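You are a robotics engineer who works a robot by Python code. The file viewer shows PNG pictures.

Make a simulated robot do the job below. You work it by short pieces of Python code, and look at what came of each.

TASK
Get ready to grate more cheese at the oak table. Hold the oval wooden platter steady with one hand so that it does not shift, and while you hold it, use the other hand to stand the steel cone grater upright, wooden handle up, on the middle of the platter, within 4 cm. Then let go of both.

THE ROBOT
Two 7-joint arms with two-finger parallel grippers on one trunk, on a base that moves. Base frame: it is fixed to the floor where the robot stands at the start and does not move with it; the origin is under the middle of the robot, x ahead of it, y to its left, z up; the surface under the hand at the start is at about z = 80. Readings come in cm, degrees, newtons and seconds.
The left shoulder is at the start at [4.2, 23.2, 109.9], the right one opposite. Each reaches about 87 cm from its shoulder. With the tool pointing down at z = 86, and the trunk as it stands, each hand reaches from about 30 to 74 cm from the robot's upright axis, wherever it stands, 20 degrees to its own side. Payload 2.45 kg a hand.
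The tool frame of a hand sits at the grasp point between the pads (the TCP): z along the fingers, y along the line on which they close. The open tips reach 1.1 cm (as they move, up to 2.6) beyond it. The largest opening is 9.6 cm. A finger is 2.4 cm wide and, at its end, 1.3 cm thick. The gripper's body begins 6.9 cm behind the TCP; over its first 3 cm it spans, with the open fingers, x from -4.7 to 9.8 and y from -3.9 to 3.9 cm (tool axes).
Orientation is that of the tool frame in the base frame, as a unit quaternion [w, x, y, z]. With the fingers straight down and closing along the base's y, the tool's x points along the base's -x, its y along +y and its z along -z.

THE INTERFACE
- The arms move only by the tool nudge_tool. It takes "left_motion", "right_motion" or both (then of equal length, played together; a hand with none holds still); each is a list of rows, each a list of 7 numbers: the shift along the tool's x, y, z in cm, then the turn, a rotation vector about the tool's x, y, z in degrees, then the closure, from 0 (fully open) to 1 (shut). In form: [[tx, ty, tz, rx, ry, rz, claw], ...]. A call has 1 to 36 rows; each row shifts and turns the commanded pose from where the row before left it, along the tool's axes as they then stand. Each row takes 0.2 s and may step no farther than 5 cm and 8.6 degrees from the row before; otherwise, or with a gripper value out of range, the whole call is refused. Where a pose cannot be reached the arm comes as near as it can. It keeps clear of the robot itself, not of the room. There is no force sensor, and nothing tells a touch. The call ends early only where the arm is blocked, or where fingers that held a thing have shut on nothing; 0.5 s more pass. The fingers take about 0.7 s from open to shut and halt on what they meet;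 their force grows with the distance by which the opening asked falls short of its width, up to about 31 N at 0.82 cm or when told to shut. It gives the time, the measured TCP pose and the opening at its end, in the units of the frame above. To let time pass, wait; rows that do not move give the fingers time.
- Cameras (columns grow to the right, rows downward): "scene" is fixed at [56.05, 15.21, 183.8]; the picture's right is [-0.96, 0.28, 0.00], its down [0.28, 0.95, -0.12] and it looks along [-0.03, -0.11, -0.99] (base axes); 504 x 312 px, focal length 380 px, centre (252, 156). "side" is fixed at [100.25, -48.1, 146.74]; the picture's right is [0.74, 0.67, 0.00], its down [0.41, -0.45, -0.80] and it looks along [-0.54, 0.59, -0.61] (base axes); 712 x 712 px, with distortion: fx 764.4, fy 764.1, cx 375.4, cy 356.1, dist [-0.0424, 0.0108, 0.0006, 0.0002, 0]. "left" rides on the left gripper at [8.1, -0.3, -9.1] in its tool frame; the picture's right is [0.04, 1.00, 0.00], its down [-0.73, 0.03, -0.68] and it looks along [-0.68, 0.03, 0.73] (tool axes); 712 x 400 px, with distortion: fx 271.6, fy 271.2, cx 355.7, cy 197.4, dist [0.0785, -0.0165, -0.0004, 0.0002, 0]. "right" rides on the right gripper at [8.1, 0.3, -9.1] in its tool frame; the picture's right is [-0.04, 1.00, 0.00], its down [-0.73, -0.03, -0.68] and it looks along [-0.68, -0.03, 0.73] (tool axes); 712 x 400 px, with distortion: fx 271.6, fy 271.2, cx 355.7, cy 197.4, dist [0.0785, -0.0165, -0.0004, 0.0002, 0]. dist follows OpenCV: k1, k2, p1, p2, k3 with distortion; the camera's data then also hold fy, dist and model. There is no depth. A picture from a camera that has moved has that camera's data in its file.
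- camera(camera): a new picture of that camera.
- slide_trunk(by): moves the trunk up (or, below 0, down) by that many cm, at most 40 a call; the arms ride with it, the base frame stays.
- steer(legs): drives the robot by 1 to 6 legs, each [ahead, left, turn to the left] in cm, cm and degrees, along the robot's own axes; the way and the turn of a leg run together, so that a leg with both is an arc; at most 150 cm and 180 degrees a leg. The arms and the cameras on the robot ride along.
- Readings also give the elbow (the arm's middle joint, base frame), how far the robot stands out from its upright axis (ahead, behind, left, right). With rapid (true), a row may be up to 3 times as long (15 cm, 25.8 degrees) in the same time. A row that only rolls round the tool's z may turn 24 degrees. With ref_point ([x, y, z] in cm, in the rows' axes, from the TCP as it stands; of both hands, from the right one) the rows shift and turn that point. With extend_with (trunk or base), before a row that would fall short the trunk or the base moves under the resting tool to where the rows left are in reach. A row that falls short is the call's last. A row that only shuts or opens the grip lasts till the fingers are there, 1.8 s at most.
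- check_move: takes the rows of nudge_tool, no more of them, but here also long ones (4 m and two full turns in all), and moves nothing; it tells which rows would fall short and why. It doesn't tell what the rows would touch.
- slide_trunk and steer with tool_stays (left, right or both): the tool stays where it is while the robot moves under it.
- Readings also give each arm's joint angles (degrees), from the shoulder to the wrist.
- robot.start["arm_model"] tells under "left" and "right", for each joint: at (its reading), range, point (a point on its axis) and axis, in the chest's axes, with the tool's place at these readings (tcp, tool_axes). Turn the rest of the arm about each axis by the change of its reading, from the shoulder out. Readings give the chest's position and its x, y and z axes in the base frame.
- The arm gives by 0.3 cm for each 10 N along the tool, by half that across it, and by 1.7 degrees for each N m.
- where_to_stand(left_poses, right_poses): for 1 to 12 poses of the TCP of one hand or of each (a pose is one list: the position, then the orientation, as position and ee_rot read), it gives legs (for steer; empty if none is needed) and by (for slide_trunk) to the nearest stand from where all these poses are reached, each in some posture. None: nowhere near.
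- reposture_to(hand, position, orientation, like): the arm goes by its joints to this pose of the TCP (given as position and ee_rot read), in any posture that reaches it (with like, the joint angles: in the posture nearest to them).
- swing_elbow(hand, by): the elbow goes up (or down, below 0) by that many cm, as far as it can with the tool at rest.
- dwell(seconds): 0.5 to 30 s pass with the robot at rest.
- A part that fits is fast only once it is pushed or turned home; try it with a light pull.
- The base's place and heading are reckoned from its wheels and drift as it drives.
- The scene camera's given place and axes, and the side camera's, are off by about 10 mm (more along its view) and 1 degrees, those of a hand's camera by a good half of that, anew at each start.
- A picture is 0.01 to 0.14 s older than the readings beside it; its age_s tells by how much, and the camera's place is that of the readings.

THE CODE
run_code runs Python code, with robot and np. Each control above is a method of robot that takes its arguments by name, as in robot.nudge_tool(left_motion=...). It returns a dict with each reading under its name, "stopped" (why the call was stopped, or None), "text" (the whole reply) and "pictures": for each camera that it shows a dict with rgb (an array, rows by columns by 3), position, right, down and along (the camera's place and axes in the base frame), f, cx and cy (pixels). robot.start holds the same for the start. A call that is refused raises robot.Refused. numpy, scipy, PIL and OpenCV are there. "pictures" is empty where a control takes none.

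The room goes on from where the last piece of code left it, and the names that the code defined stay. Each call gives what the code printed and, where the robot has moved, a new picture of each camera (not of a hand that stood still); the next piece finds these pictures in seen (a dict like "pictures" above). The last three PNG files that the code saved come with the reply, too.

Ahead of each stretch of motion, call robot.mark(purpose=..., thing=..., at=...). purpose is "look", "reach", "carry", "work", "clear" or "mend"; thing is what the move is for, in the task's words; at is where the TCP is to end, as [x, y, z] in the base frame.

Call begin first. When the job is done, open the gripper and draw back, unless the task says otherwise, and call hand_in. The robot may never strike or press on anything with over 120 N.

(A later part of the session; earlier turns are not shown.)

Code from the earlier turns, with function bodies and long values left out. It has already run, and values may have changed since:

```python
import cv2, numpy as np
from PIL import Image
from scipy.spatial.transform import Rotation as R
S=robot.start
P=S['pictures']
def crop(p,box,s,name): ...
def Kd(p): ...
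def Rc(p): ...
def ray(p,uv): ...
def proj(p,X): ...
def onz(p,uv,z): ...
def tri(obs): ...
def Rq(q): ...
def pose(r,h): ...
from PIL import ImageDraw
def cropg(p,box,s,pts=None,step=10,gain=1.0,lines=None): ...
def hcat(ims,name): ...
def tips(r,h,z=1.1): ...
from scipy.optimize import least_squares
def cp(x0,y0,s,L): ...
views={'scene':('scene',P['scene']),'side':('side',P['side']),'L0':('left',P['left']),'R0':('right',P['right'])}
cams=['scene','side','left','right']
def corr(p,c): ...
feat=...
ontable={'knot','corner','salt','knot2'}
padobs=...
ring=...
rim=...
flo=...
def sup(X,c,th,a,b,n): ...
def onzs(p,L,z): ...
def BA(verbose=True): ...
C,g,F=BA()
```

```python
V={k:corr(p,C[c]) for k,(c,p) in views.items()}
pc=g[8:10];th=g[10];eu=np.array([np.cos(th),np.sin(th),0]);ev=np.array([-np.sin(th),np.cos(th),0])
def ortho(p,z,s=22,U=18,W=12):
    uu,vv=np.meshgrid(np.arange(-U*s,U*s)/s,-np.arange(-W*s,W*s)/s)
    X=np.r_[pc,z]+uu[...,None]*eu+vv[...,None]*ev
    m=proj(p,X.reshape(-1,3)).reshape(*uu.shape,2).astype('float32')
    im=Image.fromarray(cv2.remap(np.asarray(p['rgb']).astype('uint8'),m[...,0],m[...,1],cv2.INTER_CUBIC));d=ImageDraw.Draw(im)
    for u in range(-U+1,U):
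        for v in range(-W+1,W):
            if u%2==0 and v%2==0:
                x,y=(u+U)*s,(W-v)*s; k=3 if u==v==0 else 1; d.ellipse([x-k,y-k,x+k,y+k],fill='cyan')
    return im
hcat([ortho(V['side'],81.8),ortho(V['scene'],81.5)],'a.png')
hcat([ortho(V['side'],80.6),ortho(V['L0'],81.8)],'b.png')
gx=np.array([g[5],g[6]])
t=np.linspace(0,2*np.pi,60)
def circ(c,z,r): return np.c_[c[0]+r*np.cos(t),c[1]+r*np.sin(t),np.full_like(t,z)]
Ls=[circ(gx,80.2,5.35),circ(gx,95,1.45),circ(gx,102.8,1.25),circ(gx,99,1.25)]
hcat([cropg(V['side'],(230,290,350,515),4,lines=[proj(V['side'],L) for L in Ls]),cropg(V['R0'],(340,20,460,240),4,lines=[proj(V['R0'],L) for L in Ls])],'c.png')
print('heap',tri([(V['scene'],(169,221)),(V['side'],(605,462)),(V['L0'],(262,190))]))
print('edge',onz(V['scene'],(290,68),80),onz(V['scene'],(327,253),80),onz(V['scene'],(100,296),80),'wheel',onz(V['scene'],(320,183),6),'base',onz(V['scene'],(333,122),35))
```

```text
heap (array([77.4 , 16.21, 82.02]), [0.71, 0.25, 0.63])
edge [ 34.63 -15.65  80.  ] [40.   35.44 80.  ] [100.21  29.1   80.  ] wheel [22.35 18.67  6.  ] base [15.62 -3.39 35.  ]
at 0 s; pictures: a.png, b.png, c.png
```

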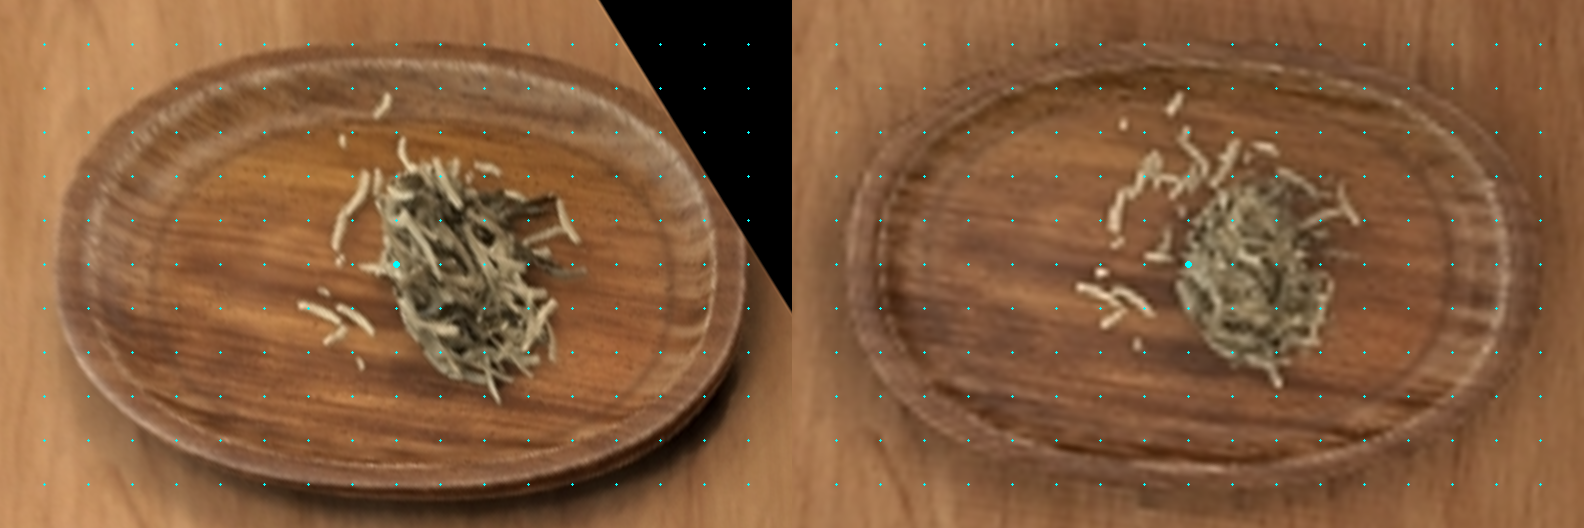

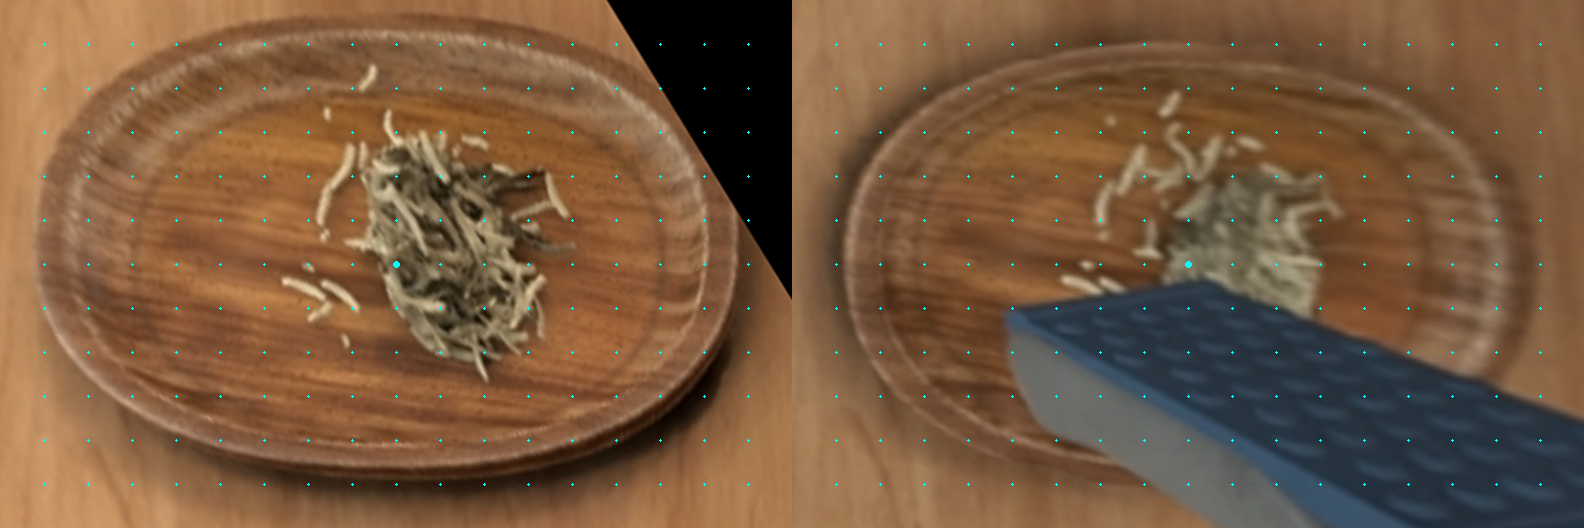

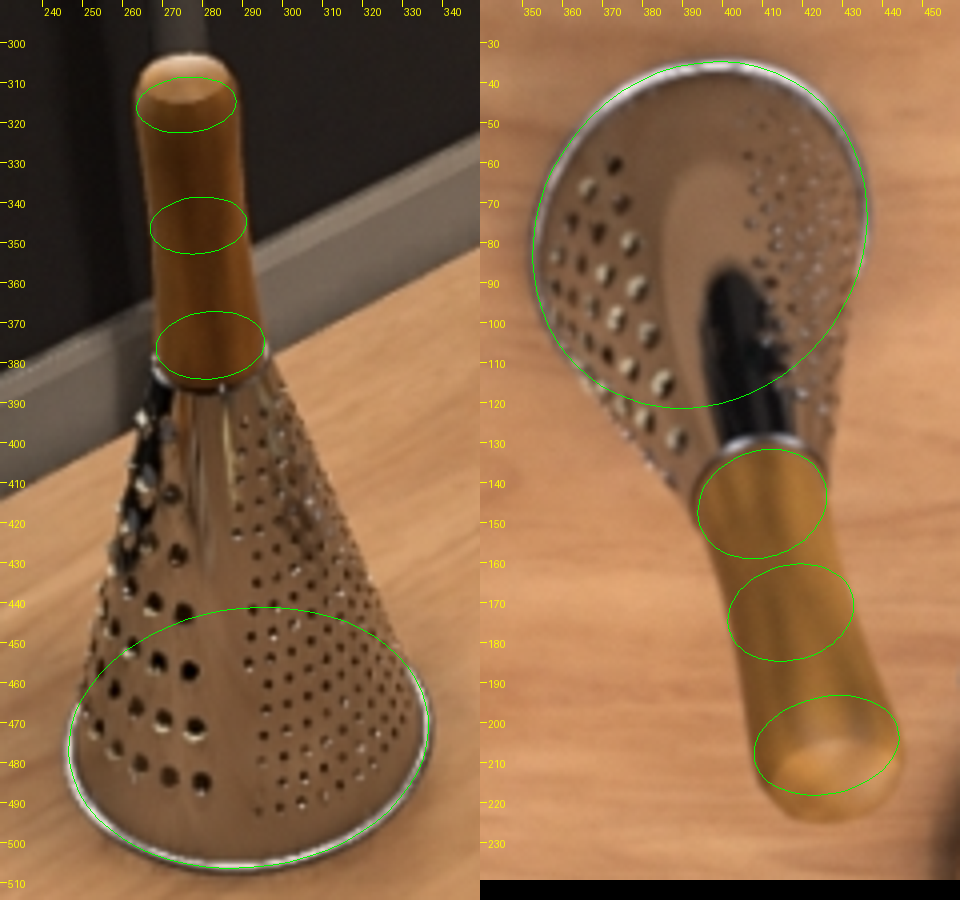

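```python
from scipy.spatial.transform import Slerp
Z=np.array([0,0,1.])
def rows_from(p0,M0,poses):
    out=[];p,M=np.array(p0,float),M0
    for q,N,c in poses:
        out.append([float(x) for x in np.r_[M.T@(q-p),np.degrees(R.from_matrix(M.T@N).as_rotvec()),c]]);p,M=q,N
    return out
def slerp(A,B,s): return A@R.from_rotvec(R.from_matrix(A.T@B).as_rotvec()*s).as_matrix()
def bez(pts,s):
    pts=[np.array(p,float) for p in pts]
    while len(pts)>1: pts=[a*(1-s)+b*s for a,b in zip(pts,pts[1:])]
    return pts[0]
ease=lambda s:(lambda s:.35*s+.65*s*s*(3-2*s))(min(max(s,0),1))
def Mside(head,pitch):
    h,p=np.radians([head,pitch]);z=np.array([np.cos(h)*np.cos(p),np.sin(h)*np.cos(p),-np.sin(p)]);y=np.array([-np.sin(h),np.cos(h),0])
    return np.c_[np.cross(y,z),y,z]
def rimpt(g,u):
    c=g[8:10];th,a,b,n=g[10:14];eu=np.array([np.cos(th),np.sin(th),0]);ev=np.array([-np.sin(th),np.cos(th),0])
    v=b*(1-abs(u/a)**n)**(1/n);nn=np.sign(u)*abs(u/a)**(n-1)/a*eu+(v/b)**(n-1)/b*ev
    return np.r_[c,0]+u*eu+v*ev,nn/np.linalg.norm(nn)
E,nrm=rimpt(g,-10);phi=np.radians(10)
zL=-Z*np.cos(phi)-nrm*np.sin(phi);yL=nrm*np.cos(phi)-Z*np.sin(phi);ML=np.c_[np.cross(yL,zL),yL,zL]
tipL=E-1.0*nrm+81.0*Z;GL=tipL-2.6*zL;preL=GL-4.5*zL
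print(E,nrm,GL,preL)
pL0,ML0=pose(S,'left');pR0,MR0=pose(S,'right')
MG=Mside(42,22);MP=Mside(30,22)
GR=np.r_[gx,99.8]-0.6*MG[:,2];preR=GR-4.5*MG[:,2]
tgt=np.r_[pc,0]+2*eu-.2*ev;PR=tgt+100.5*Z-0.6*MP[:,2]
print(GR,preR,PR)
r=robot.check_move(left_motion=rows_from(pL0,ML0,[(preL,ML,.55),(GL,ML,.55)]));print(r['text'])
r=robot.check_move(right_motion=rows_from(pR0,MR0,[(preR,MG,0),(GR,MG,0),(GR+6*Z,MG,1),(PR+5*Z,MP,1),(PR,MP,1),(PR-8*MP[:,2],MP,0)]));print(r['text'])
```

```text
[66.2  25.96  0.  ] [-0.29  0.96  0.  ] [66.36 25.43 83.56] [66.14 26.18 87.99]
[ 49.29  -8.69 100.02] [ 46.18 -11.48 101.71] [ 76.37  15.66 100.72]
every row is in reach
every row is in reach
at 0 s; pictures: scene, side
```

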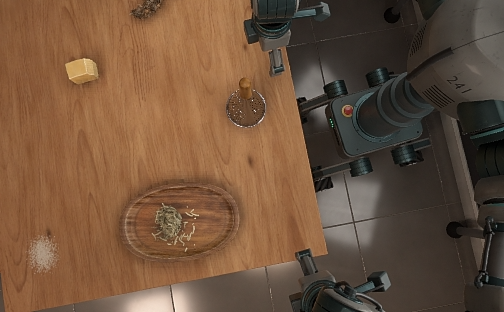

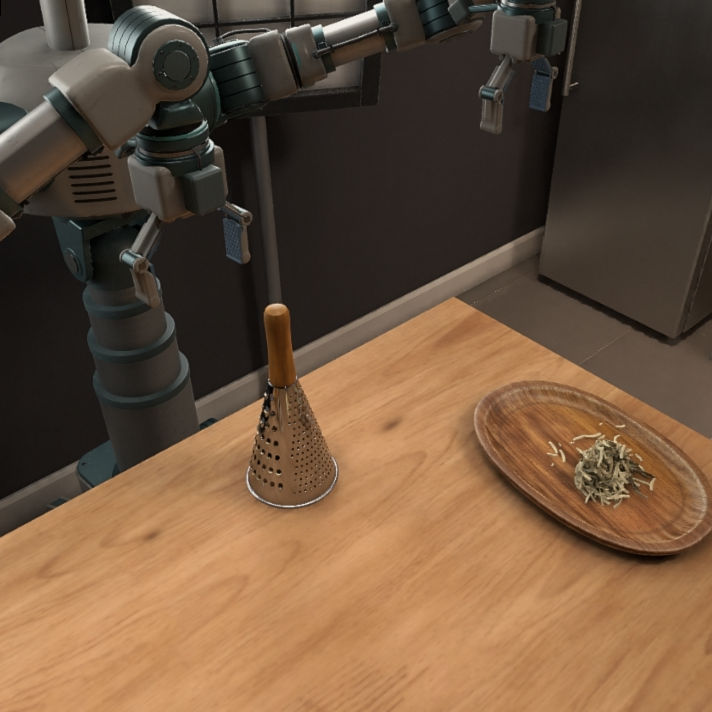

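```python
def show(r):
    print({k:r[k] for k in r if k not in('text','pictures','arm_model')})
cw=lambda w:1-w/9.6
N=12
path=[(bez([pL0,preL-11*zL,preL],ease(i/N)),slerp(ML0,ML,ease(i/(N-1))),cw(4.2)*min(1,i/8)) for i in range(1,N+1)]
rows=rows_from(pL0,ML0,path);print(np.linalg.norm(np.array(rows)[:,:3],axis=1))
robot.mark(purpose='reach',thing='oval wooden platter',at=GL.tolist())
r1=robot.nudge_tool(left_motion=rows);show(r1)
cmdL=(preL.copy(),ML.copy())
p,M=pose(r1,'left');print(p-preL,np.degrees(R.from_matrix(ML.T@M).as_rotvec()))
```

```text
[1.84 2.72 3.32 3.62 3.68 3.54 3.25 2.87 2.43 1.97 1.47 0.93]
{'stopped': None, 'clock': 3.7, 'left_position': [66.04, 26.18, 88.03], 'left_ee_rot': [0.014, -0.145, 0.986, -0.087], 'left_width': 4.2, 'left_joint angles': [98.4, 34.0, -96.9, 58.8, -78.0, 79.2, -139.7], 'left_elbow': [34.21, 39.76, 110.61], 'right_position': [43.37, -12.96, 107.83], 'right_ee_rot': [-0.001, 0.0, 1.0, -0.001], 'right_width': 9.61, 'right_joint angles': [102.5, 33.8, -65.1, 107.2, -75.6, 115.2, -102.2], 'right_elbow': [33.9, -40.16, 114.57], "left joints allow a turn about the tool's z of": [30.0, -320.0], 'trunk travel left (down, up)': [-26.8, 29.8], 'robot x, y, heading': [-0.06, 0.09, 0.1], 'stands out': [70.5, 27.5, 46.9, 47.4], 'chest position': [2.82, 0.02, 110.02], 'chest axes': [[0.9939, -0.0001, -0.1104], [0.0, 1.0, -0.0006], [0.1104, 0.0006, 0.9939]]}
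[-0.1  -0.    0.04] [ 0.1  -0.13  0.02]
at 4 s; pictures: scene, left, side
```

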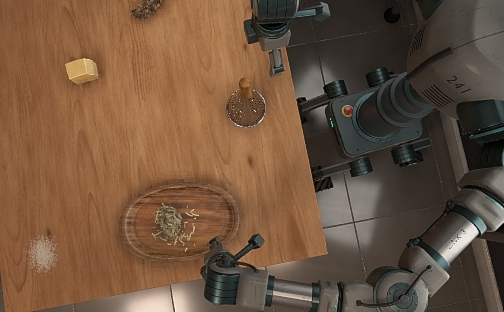

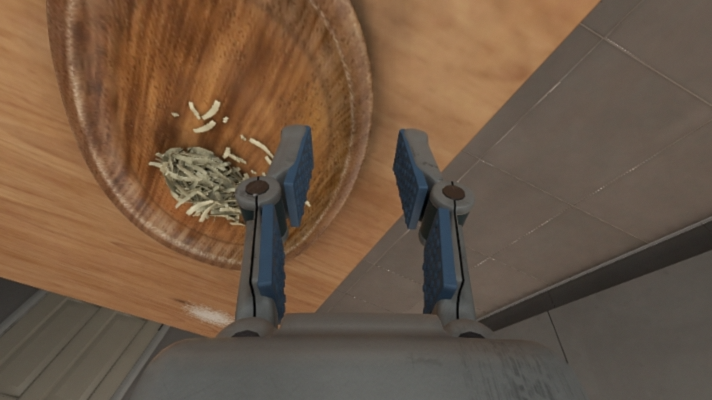

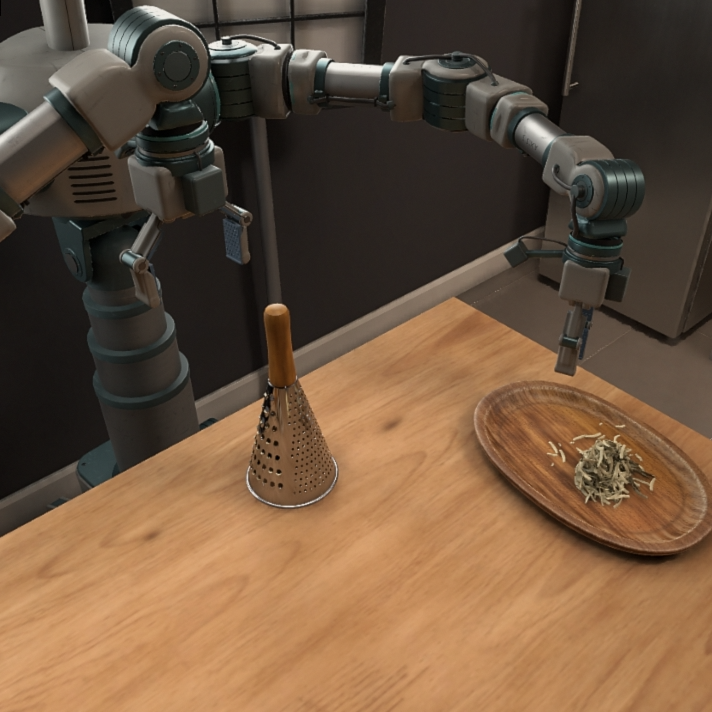

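```python
P1=dict(seen);views['L1']=('left',P1['left'])
def supc(g,a,b,z,N=120):
    t=np.linspace(0,2*np.pi,N);n=g[13];th=g[10]
    u=a*np.sign(np.cos(t))*abs(np.cos(t))**(2/n);v=b*np.sign(np.sin(t))*abs(np.sin(t))**(2/n)
    return np.c_[g[8]+u*np.cos(th)-v*np.sin(th),g[9]+u*np.sin(th)+v*np.cos(th),np.full(N,z)]
q=corr(P1['left'],C['left'])
cropg(q,(30,0,450,290),3,pts=proj(q,[F['dot2'],F['dot'],F['shred'],tipL]),step=20,gain=1.3,lines=[proj(q,supc(g,g[11],g[12],g[14])),proj(q,supc(g,g[15],g[16],g[17]))]).save('a.png')
cropg(q,(30,0,400,280),4,step=20,gain=1.5).save('b.png')
q=corr(P1['side'],C['side'])
cropg(q,(460,290,680,480),6,pts=proj(q,tips(r1,'left',2.45)),gain=1.3).save('c.png')
```

```text
at 4 s; pictures: a.png, b.png, c.png
```

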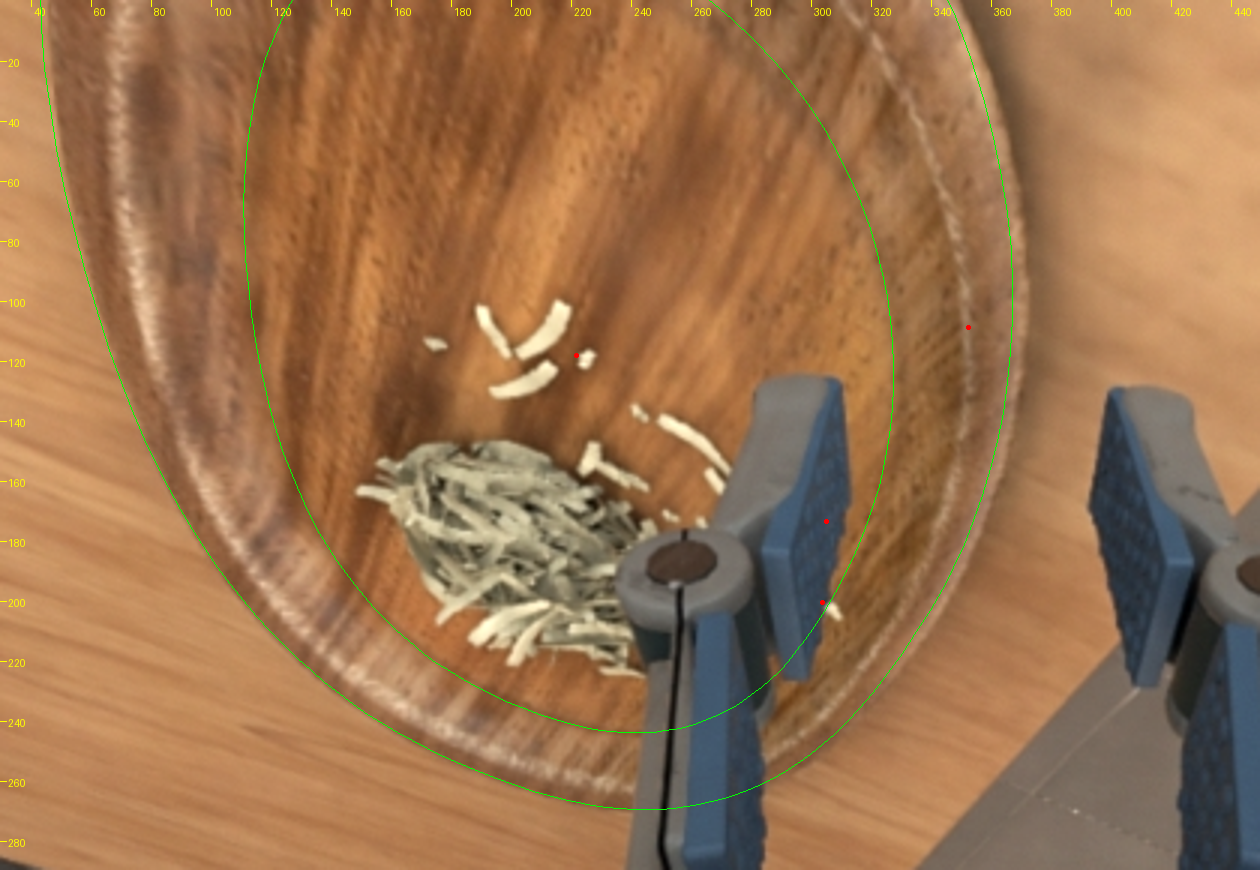

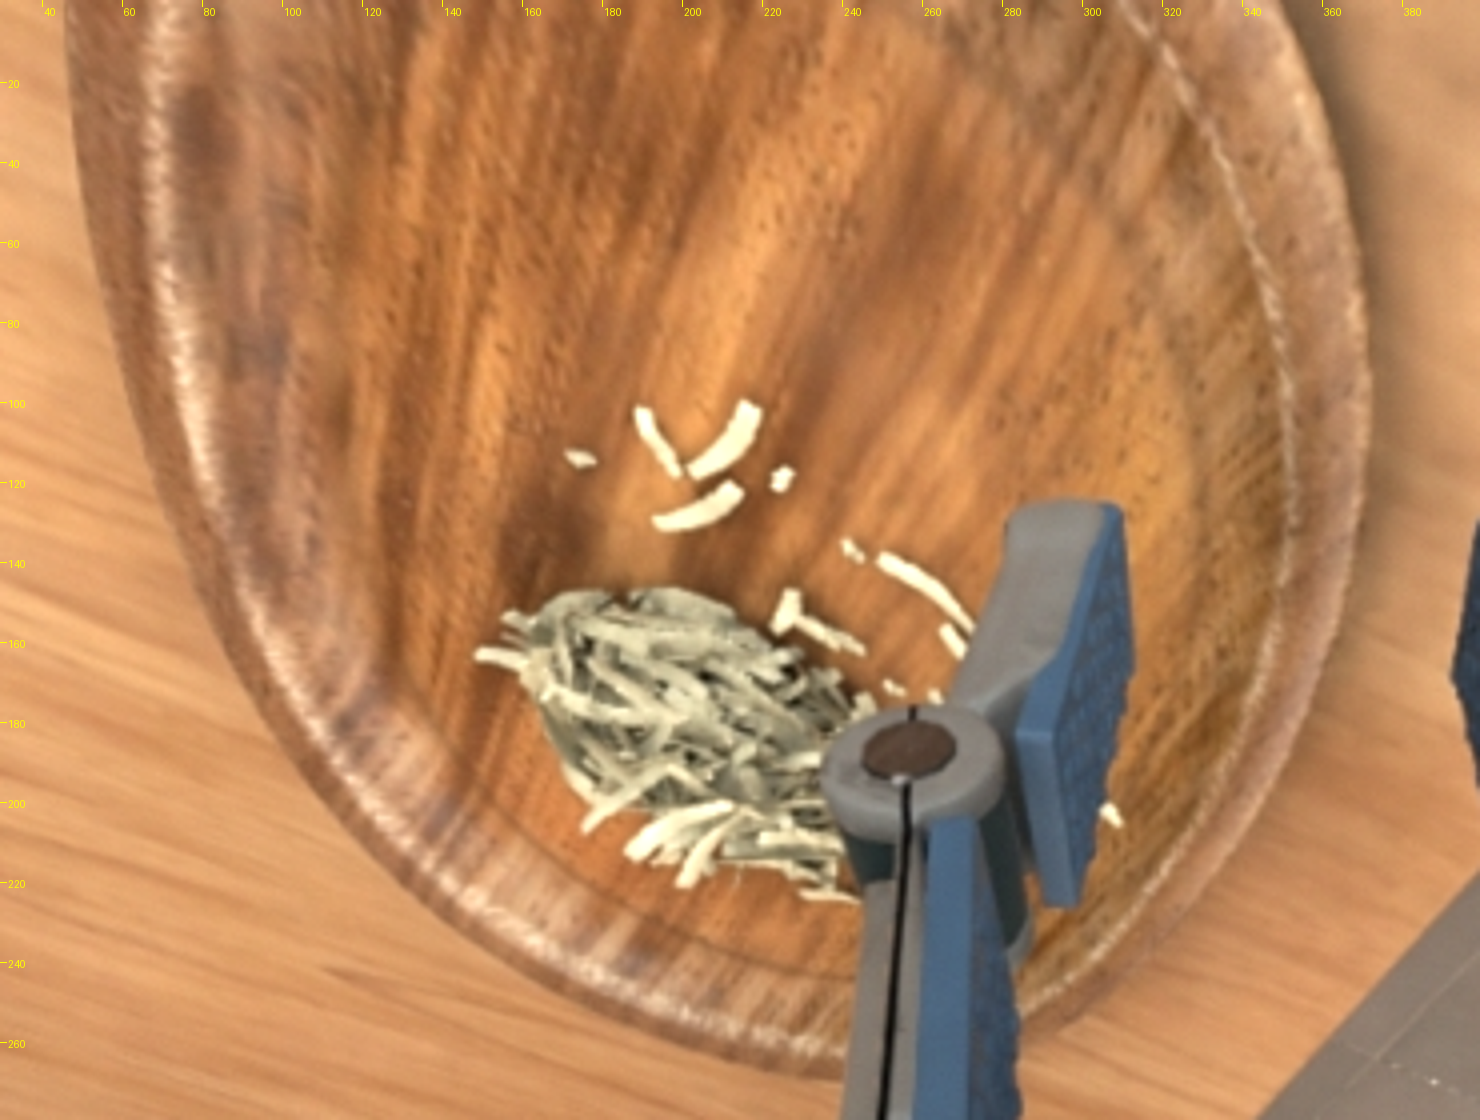

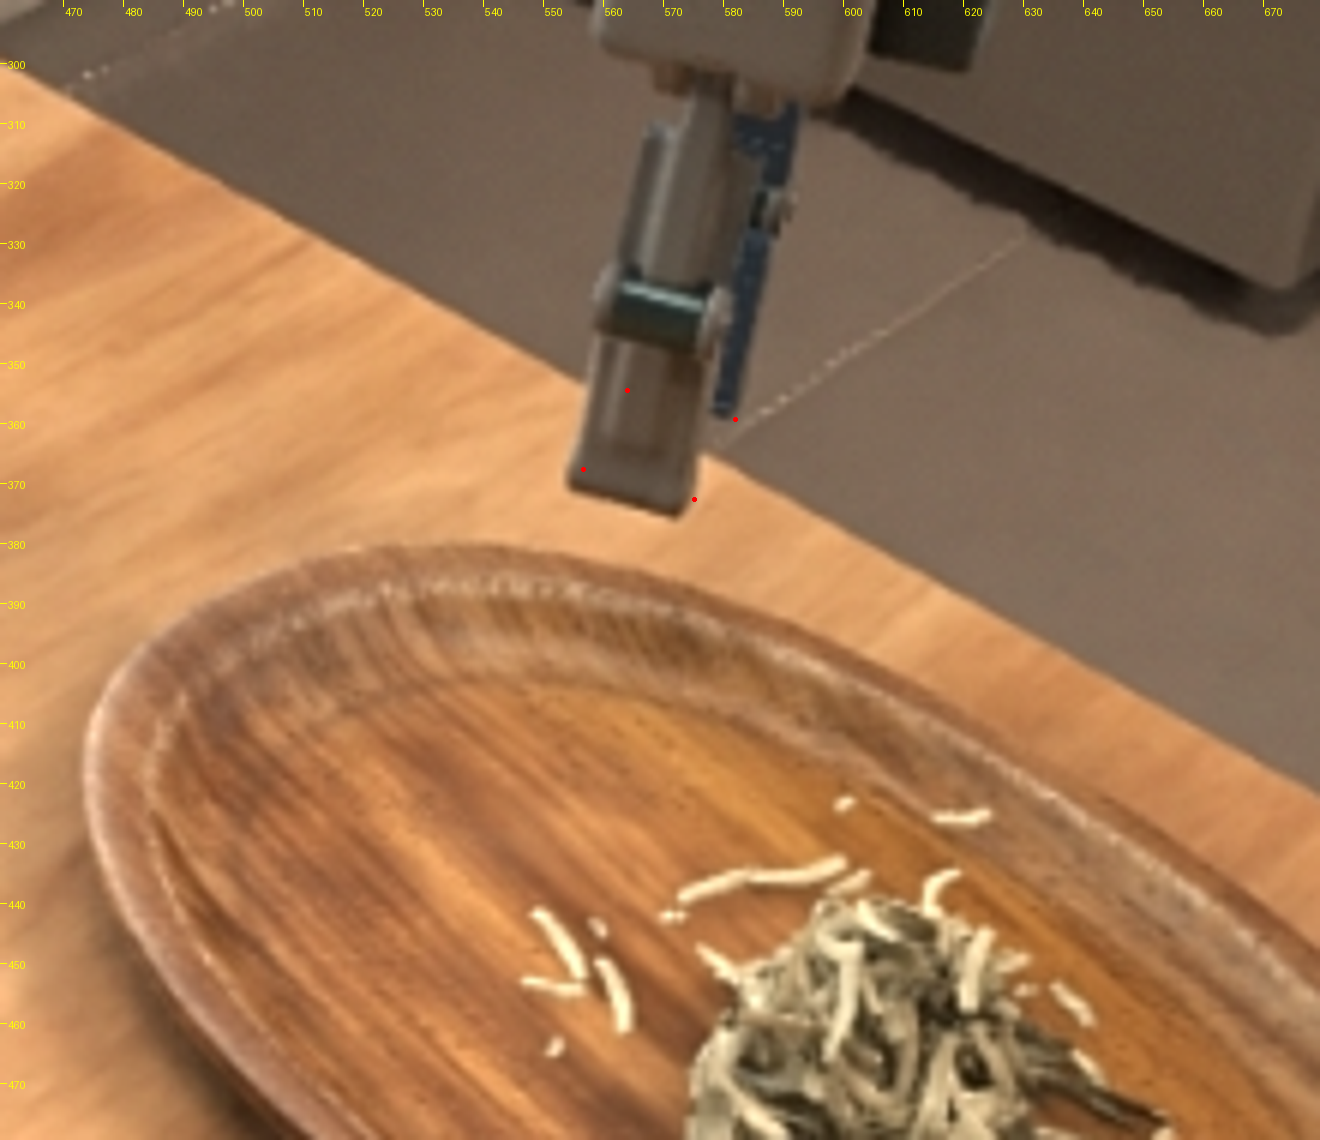

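```python
rim['L1']=cp(30,0,4,[(65,20),(80,180),(120,370),(180,540),(260,700),(360,840),(480,950),(620,1030),(780,1078),(1100,995),(1200,915),(1290,790),(1345,640),(1370,480),(1368,330),(1335,170),(1275,20)])
flo['L1']=cp(30,0,4,[(910,20),(1000,100),(1100,205),(1170,330),(1195,450),(470,795),(560,885),(660,945),(780,975)])
feat['dot2']['L1']=(225,119);feat['dot2']['side']=(559.2,443.9)
feat['dot3']={'L1':(174.6,114),'side':(552,464.1)}
feat['dot4']={'L1':(242.5,137),'side':(571.5,442.1)}
feat['s1']={'L1':(189.5,101.8),'side':(547,452.8)}
feat['s2']={'L1':(217.5,100.8),'side':(548.8,441.2)}
feat['s3']={'L1':(193.5,130),'side':(563.8,461)}
feat['knot2']['L1']=cp(30,0,4,[(352,975)])[0] if False else feat['knot2'].get('L1',None)
del feat['knot2']['L1']
feat['salt']['L1']=(208,314)
C,g,F=BA()
V={k:corr(p,C[c]) for k,(c,p) in views.items()}
inner={'L1':cp(30,0,4,[(1135,15),(1190,105),(1235,200),(1270,310),(1290,420),(1290,530),(1268,670),(1215,800),(1140,910),(1060,988)]),
'L0':cp(120,10,4,[(330,540),(350,465),(400,412),(470,392),(540,398),(620,432),(690,500),(735,580),(748,680),(735,760),(690,845)]),
'side':cp(460,290,6,[(185,700),(152,770),(165,880),(240,1010),(330,605),(450,583),(580,588),(700,620),(820,668),(1000,765),(1150,860)])}
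s=least_squares(lambda x:np.concatenate([sup(onzs(V[v],L,x[2]),g[8:10],g[10],x[0],x[1],g[13]) for v,L in inner.items()]),[14.3,9.1,82]);print(s.x,s.fun)
E,nrm=rimpt(g,-10);tg=np.cross(nrm,Z)
for nm,D,z in(('outer',rim,g[14]),('inner',inner,s.x[2]),('floor',flo,g[17])):
    for v in('L1','side','L0'):
        X=onzs(V[v],D[v],z)-E; k=(abs(X@tg)<3)&(abs(X@nrm)<5)
        print(nm,v,np.c_[X@tg,X@nrm][k].round(2).tolist())
print(E,nrm)
```

```text
{'scene': array([ 0.56,  0.05,  0.86,  0.68, -0.38, -0.05]), 'side': array([-0.36,  0.4 , -0.23,  0.1 ,  0.03,  0.04]), 'left': array([-0.12,  0.63,  0.28, -0.14, -0.96, -0.39]), 'right': array([ 0.01,  0.05,  0.59,  0.55,  0.04, -0.61])}
zt 79.85 +- 0.15; pa 1.16 +- 0.02; ptip 1.1 +- 0.09; pbase -3.17 +- 0.1; pw 4.91 +- 0.04; gx 49.76 +- 0.09; gy -8.21 +- 0.08; gr 5.37 +- 0.03; cx 75.04 +- 0.1; cy 16.64 +- 0.08; th -0.15 +- 0.01; a 15.67 +- 0.08; b 10.02 +- 0.06; n 2.25 +- 0.04; zrim 81.74 +- 0.13; fa 12.13 +- 0.09; fb 7.5 +- 0.13; zf 80.77 +- 0.14; 
{'knot': array([52.8 ,  6.25, 79.85]), 'corner': array([40.18, 35.85, 79.85]), 'salt': array([112.28,  14.32,  79.85]), 'knot2': array([109.68,   9.45,  79.85]), 'shred': array([75.36, 23.98, 81.64]), 'dot': array([73.04, 23.41, 81.04]), 'dot2': array([71.06, 16.92, 80.75]), 'top': array([ 49.76,  -8.28, 103.57]), 'dot3': array([72.27, 13.4 , 80.72]), 'dot4': array([72.  , 18.2 , 80.76]), 's1': array([70.77, 14.57, 80.76]), 's2': array([69.84, 16.45, 80.77]), 's3': array([73.03, 14.68, 80.79])}
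{'pscene': 0.6, 'pside': 0.3, 'pleft': 1.3, 'pright': 1.0, 'g': 0.5, 'knotscene': 0.1, 'knotside': 0.2, 'knotR0': 0.3, 'knotL0': 0.4, 'knotz': 0.0, 'cornerscene': 0.8, 'cornerside': 0.5, 'cornerz': 0.1, 'saltscene': 0.4, 'saltL0': 0.6, 'saltR0': 0.1, 'saltL1': 1.1, 'saltz': 0.1, 'knot2scene': 0.3, 'knot2L0': 0.5, 'knot2z': 0.1, 'shredscene': 0.2, 'shredside': 0.2, 'shredL0': 0.2, 'dotscene': 0.2, 'dotside': 0.2, 'dotL0': 0.4, 'dotR0': 0.4, 'dot2scene': 0.3, 'dot2side': 0.1, 'dot2L0': 0.3, 'dot2L1': 0.2, 'topscene': 0.1, 'topside': 0.6, 'topR0': 0.4, 'dot3L1': 0.1, 'dot3side': 0.3, 'dot4L1': 0.1, 'dot4side': 0.2, 's1L1': 0.0, 's1side': 0.1, 's2L1': 0.0, 's2side': 0.1, 's3L1': 0.2, 's3side': 0.3, 'pad0': 1.1, 'pad1': 1.0, 'pad2': 0.6, 'pad3': 0.4, 'ringscene': 0.9, 'ringside': 0.6, 'ringR0': 0.5, 'rimside': 0.6, 'rimscene': 1.3, 'rimL0': 0.3, 'rimR0': 0.7, 'rimL1': 0.7, 'floside': 0.5, 'floscene': 1.2, 'floL0': 0.8, 'floR0': 1.1, 'floL1': 1.0}
[14.06  9.14 81.84] [ 0.1   0.08  0.08  0.08  0.11  0.07  0.09  0.07  0.   -0.07 -0.09 -0.
  0.03  0.03  0.06 -0.12 -0.33 -0.14 -0.15 -0.27  0.   -0.11  0.    0.11
  0.22 -0.14 -0.07  0.17  0.11  0.04 -0.03  0.03]
outer L1 [[2.94, 0.0], [-0.03, 0.17], [-2.21, -0.06]]
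outer side [[-2.04, 0.04], [1.34, 0.1]]
outer L0 [[0.71, 0.01]]
inner L1 [[-2.37, -1.42], [-0.86, -1.08], [0.92, -1.02]]
inner side [[-1.19, -1.07], [1.48, -1.0]]
inner L0 [[-1.72, -1.65], [2.38, -1.32]]
floor L1 [[-1.54, -3.13], [0.3, -2.79]]
floor side [[-2.58, -3.63], [-0.07, -2.97], [2.58, -2.96]]
floor L0 [[0.27, -3.14]]
[66.35 26.21  0.  ] [-0.29  0.96  0.  ]
at 4 s; pictures: none, as the robot has not moved
```

```python
tipL=E-1.13*nrm+81.0*Z;GL=tipL-2.6*zL
N=5
path=[(bez([preL,GL-2*zL,GL],ease(i/N)),ML,cw(4.2)) for i in range(1,N+1)]+[(GL,ML,cw(w)) for w in(3.2,2.4,1.55)]
robot.mark(purpose='reach',thing='oval wooden platter',at=GL.tolist())
r2=robot.nudge_tool(left_motion=rows_from(*cmdL,path));show(r2)
cmdL=(GL.copy(),ML.copy())
p,M=pose(r2,'left');print(p-GL,np.degrees(R.from_matrix(ML.T@M).as_rotvec()))
```

```text
{'stopped': None, 'clock': 7.1, 'left_position': [66.4, 25.71, 83.59], 'left_ee_rot': [0.013, -0.145, 0.986, -0.086], 'left_width': 1.68, 'left_joint angles': [94.1, 32.2, -97.2, 56.3, -79.2, 75.5, -140.8], 'left_elbow': [34.86, 39.0, 108.68], 'right_position': [43.4, -12.98, 107.81], 'right_ee_rot': [-0.001, 0.0, 1.0, -0.001], 'right_width': 9.61, 'right_joint angles': [102.5, 33.8, -65.1, 107.2, -75.6, 115.2, -102.2], 'right_elbow': [33.9, -40.16, 114.57], "left joints allow a turn about the tool's z of": [30.0, -320.0], 'trunk travel left (down, up)': [-26.8, 29.8], 'robot x, y, heading': [-0.06, 0.09, 0.1], 'stands out': [70.9, 27.5, 45.9, 47.4], 'chest position': [2.86, 0.01, 110.02], 'chest axes': [[0.9939, -0.0001, -0.1107], [0.0001, 1.0, -0.0005], [0.1107, 0.0005, 0.9939]]}
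[-0.14  0.15  0.03] [-0.02 -0.04  0.01]
at 7 s; pictures: scene, left, side
```

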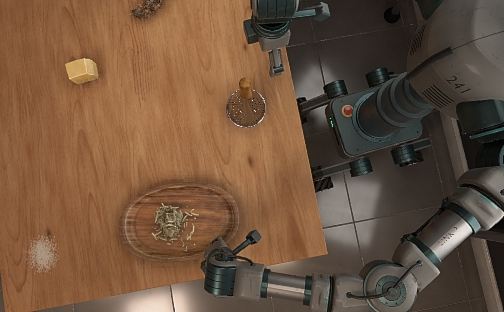

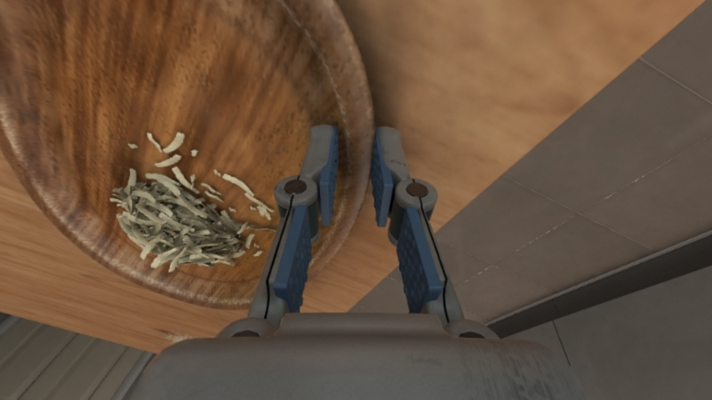

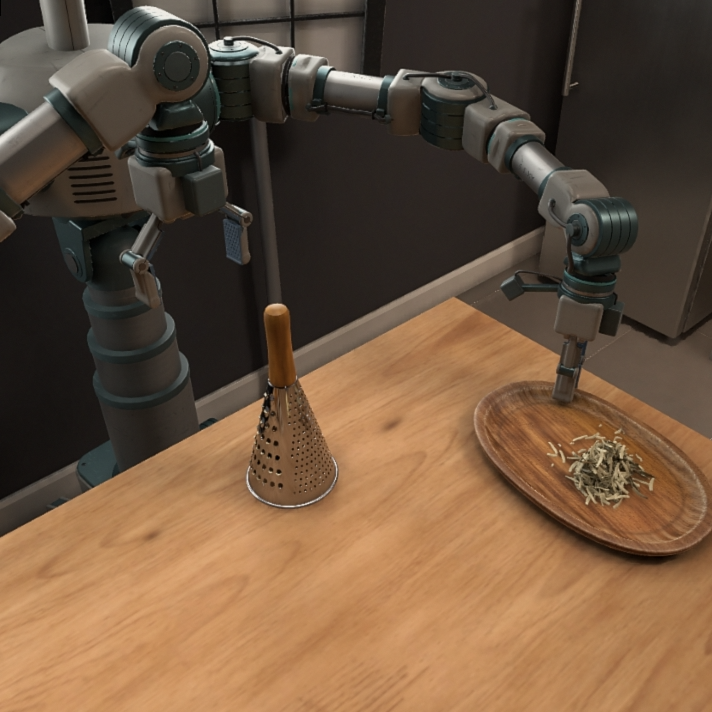

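```python
P2=dict(seen)
hcat([cropg(P1['side'],(530,380,680,530),5,gain=1.2),cropg(P2['side'],(530,380,680,530),5,gain=1.2)],'a.png')
q=corr(P2['left'],C['left'])
cropg(q,(80,70,440,320),4,step=20,gain=1.6,lines=[proj(q,supc(g,g[11],g[12],g[14]))]).save('b.png')
hcat([cropg(P1['scene'],(110,170,250,275),6,gain=1.2),cropg(P2['scene'],(110,170,250,275),6,gain=1.2)],'c.png')
def shift(a,b,box):
    f=lambda p:cv2.cvtColor(np.asarray(p['rgb']).astype('uint8'),cv2.COLOR_RGB2GRAY)[box[1]:box[3],box[0]:box[2]].astype('float32')
    W=np.eye(2,3,dtype='float32');cc,W=cv2.findTransformECC(f(a),f(b),W,cv2.MOTION_TRANSLATION,(3,100,1e-5),None,3);return W[:,2].round(2),round(cc,3)
for box in((465,395,535,470),(660,480,712,560),(540,510,620,560),(360,400,430,450)): print(box,shift(P1['side'],P2['side'],box))
```

```text
(465, 395, 535, 470) (array([-0.09,  0.29], dtype=float32), 0.931)
(660, 480, 712, 560) (array([-0.17,  0.51], dtype=float32), 0.989)
(540, 510, 620, 560) (array([-0.36,  0.38], dtype=float32), 0.972)
(360, 400, 430, 450) (array([ 0.14, -0.11], dtype=float32), 0.949)
at 7 s; pictures: a.png, b.png, c.png
```

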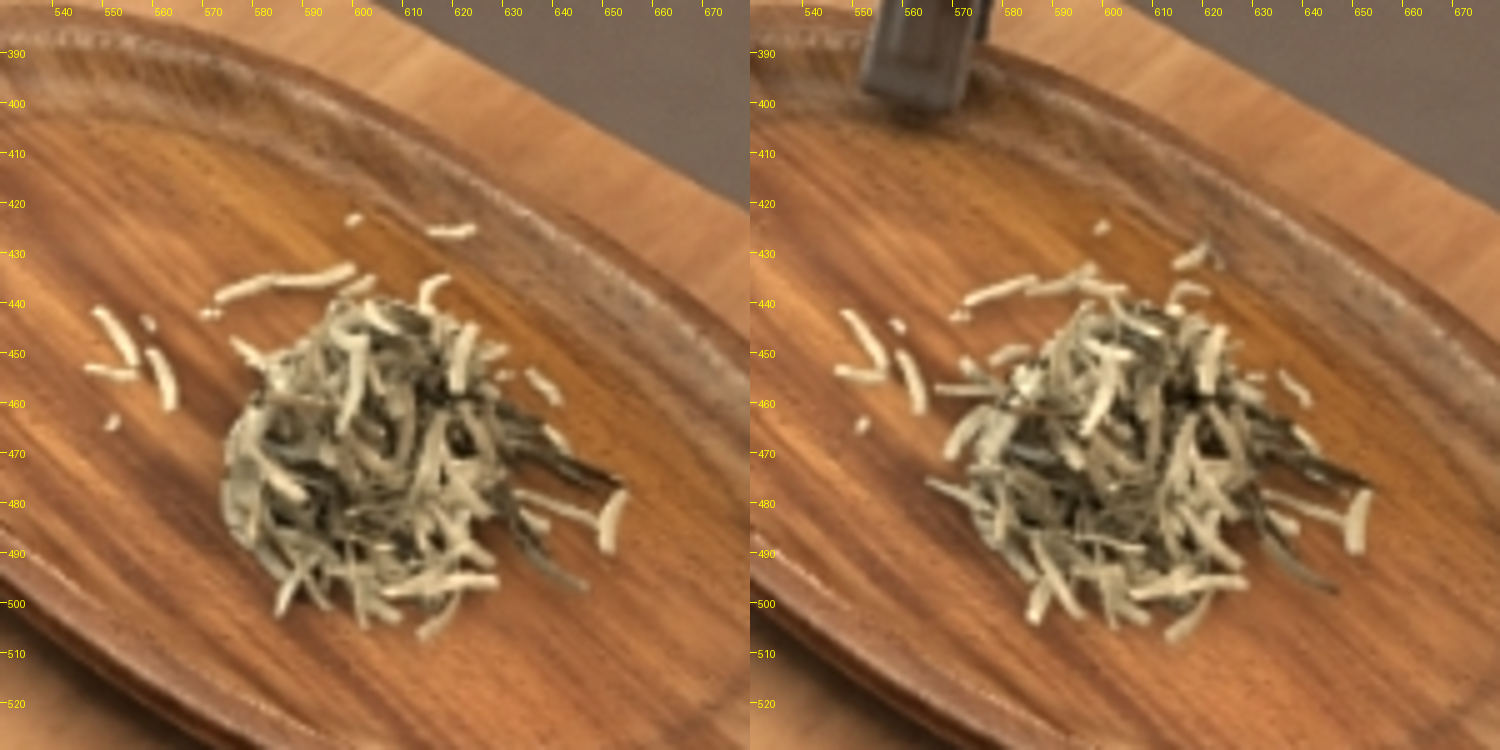

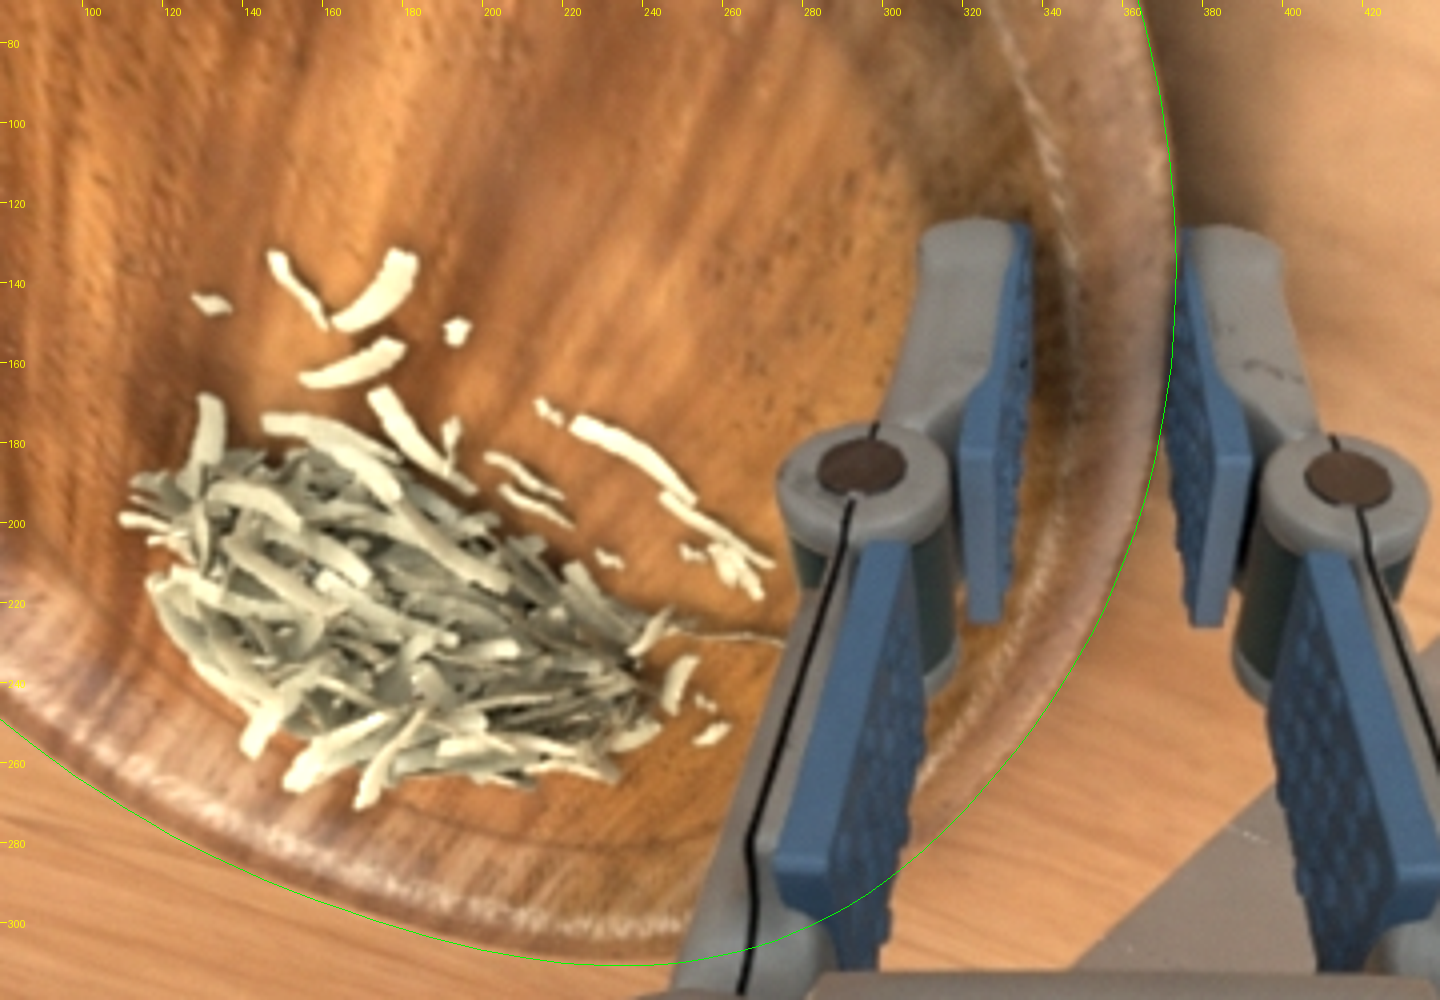

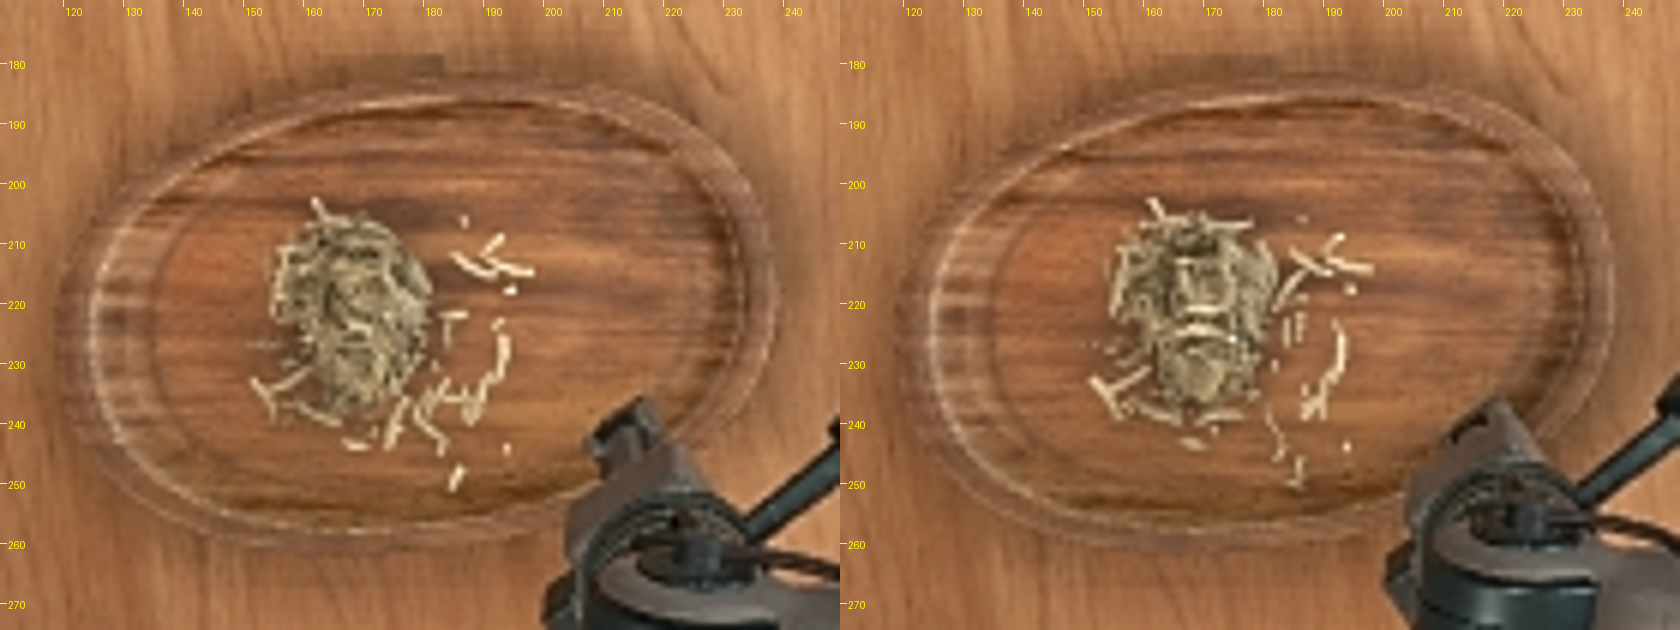

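```python
gx=np.array([49.76,-8.25]);pc=g[8:10];th=g[10];eu=np.array([np.cos(th),np.sin(th),0]);ev=np.array([-np.sin(th),np.cos(th),0])
MG=Mside(37,22);MP=Mside(32,22)
GR=np.r_[gx,99.8]-0.6*MG[:,2]
N=17
pathR=[(bez([pR0,GR-8*MG[:,2],GR],ease(i/N)**1.2),slerp(MR0,MG,ease(i/14)),cw(6.5)*min(1,i/10)) for i in range(1,N+1)]
def grad(z): return np.where(z>103.7,0,np.where(z>94.7,1.4,1.5+(94.7-z)/14.7*3.9))
def clear(p,M,c):
    w=(1-c)*4.8
    pts=[[a,b*(w+t),z] for a in(-1.3,0,1.3) for b in(-1,1) for t in(0,1.3) for z in np.linspace(-7,2.4,10)]
    pts+=[[x,y,z] for x in np.linspace(-5,12,12) for y in np.linspace(-4,4,5) for z in(-6.9,-12)]
    X=p+np.array(pts)@M.T;d=np.linalg.norm(X[:,:2]-gx,axis=1)
    return np.min(np.where(X[:,2]>103.7,np.hypot(np.maximum(d-1.3,0),X[:,2]-103.7),d-grad(X[:,2])))
print([round(float(clear(*x)),1) for x in pathR])
rowsR=rows_from(pR0,MR0,pathR);A=np.array(rowsR);print(np.linalg.norm(A[:,:3],axis=1),np.linalg.norm(A[:,3:6],axis=1))
tgt=np.r_[pc,0]+2.6*eu;PR=tgt+100.6*Z-0.6*MP[:,2]
print(robot.check_move(right_motion=rows_from(pR0,MR0,pathR+[(GR+6*Z,MG,1),(PR+6*Z,MP,1),(PR,MP,1),(PR-8*MP[:,2],MP,0)]))['text'])
def ortho2(p,z,c=(2.5,0),s=40,U=9,W=9):
    uu,vv=np.meshgrid(np.arange(-U*s,U*s)/s+2,-np.arange(-W*s,W*s)/s)
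    X=np.r_[pc,z]+uu[...,None]*eu+vv[...,None]*ev
    m=proj(p,X.reshape(-1,3)).reshape(*uu.shape,2).astype('float32')
    im=Image.fromarray(cv2.remap(np.clip(np.asarray(p['rgb'])*1.25,0,255).astype('uint8'),m[...,0],m[...,1],cv2.INTER_CUBIC));d=ImageDraw.Draw(im)
    f=lambda u,v:((u-2+U)*s,(W-v)*s)
    for u in range(-6,11):
        for v in range(-8,9):
            x,y=f(u,v);k=4 if u==v==0 else 1;d.ellipse([x-k,y-k,x+k,y+k],fill='cyan')
    for r in(5.0,5.5): d.line([f(c[0]+r*np.cos(a),c[1]+r*np.sin(a)) for a in t],fill='lime')
    return im
hcat([ortho2(corr(P2['scene'],C['scene']),81),ortho2(corr(P2['side'],C['side']),80.9)],'a.png')
ortho2(corr(P2['left'],C['left']),80.9).save('b.png')
```

```text
[4.2, 4.1, 4.1, 4.0, 3.8, 3.6, 3.4, 3.1, 2.8, 2.4, 2.2, 1.9, 1.8, 1.9, 1.8, 1.9, 1.9]
[0.13 0.24 0.35 0.44 0.53 0.62 0.69 0.77 0.84 0.9  0.95 0.98 0.98 0.94
 0.85 0.71 0.51] [2.63 3.94 5.02 5.89 6.54 6.97 7.19 7.19 6.97 6.54 5.89 5.02 3.94 2.63
 0.   0.   0.  ]
every row is in reach
at 7 s; pictures: scene, side, a.png, b.png
```

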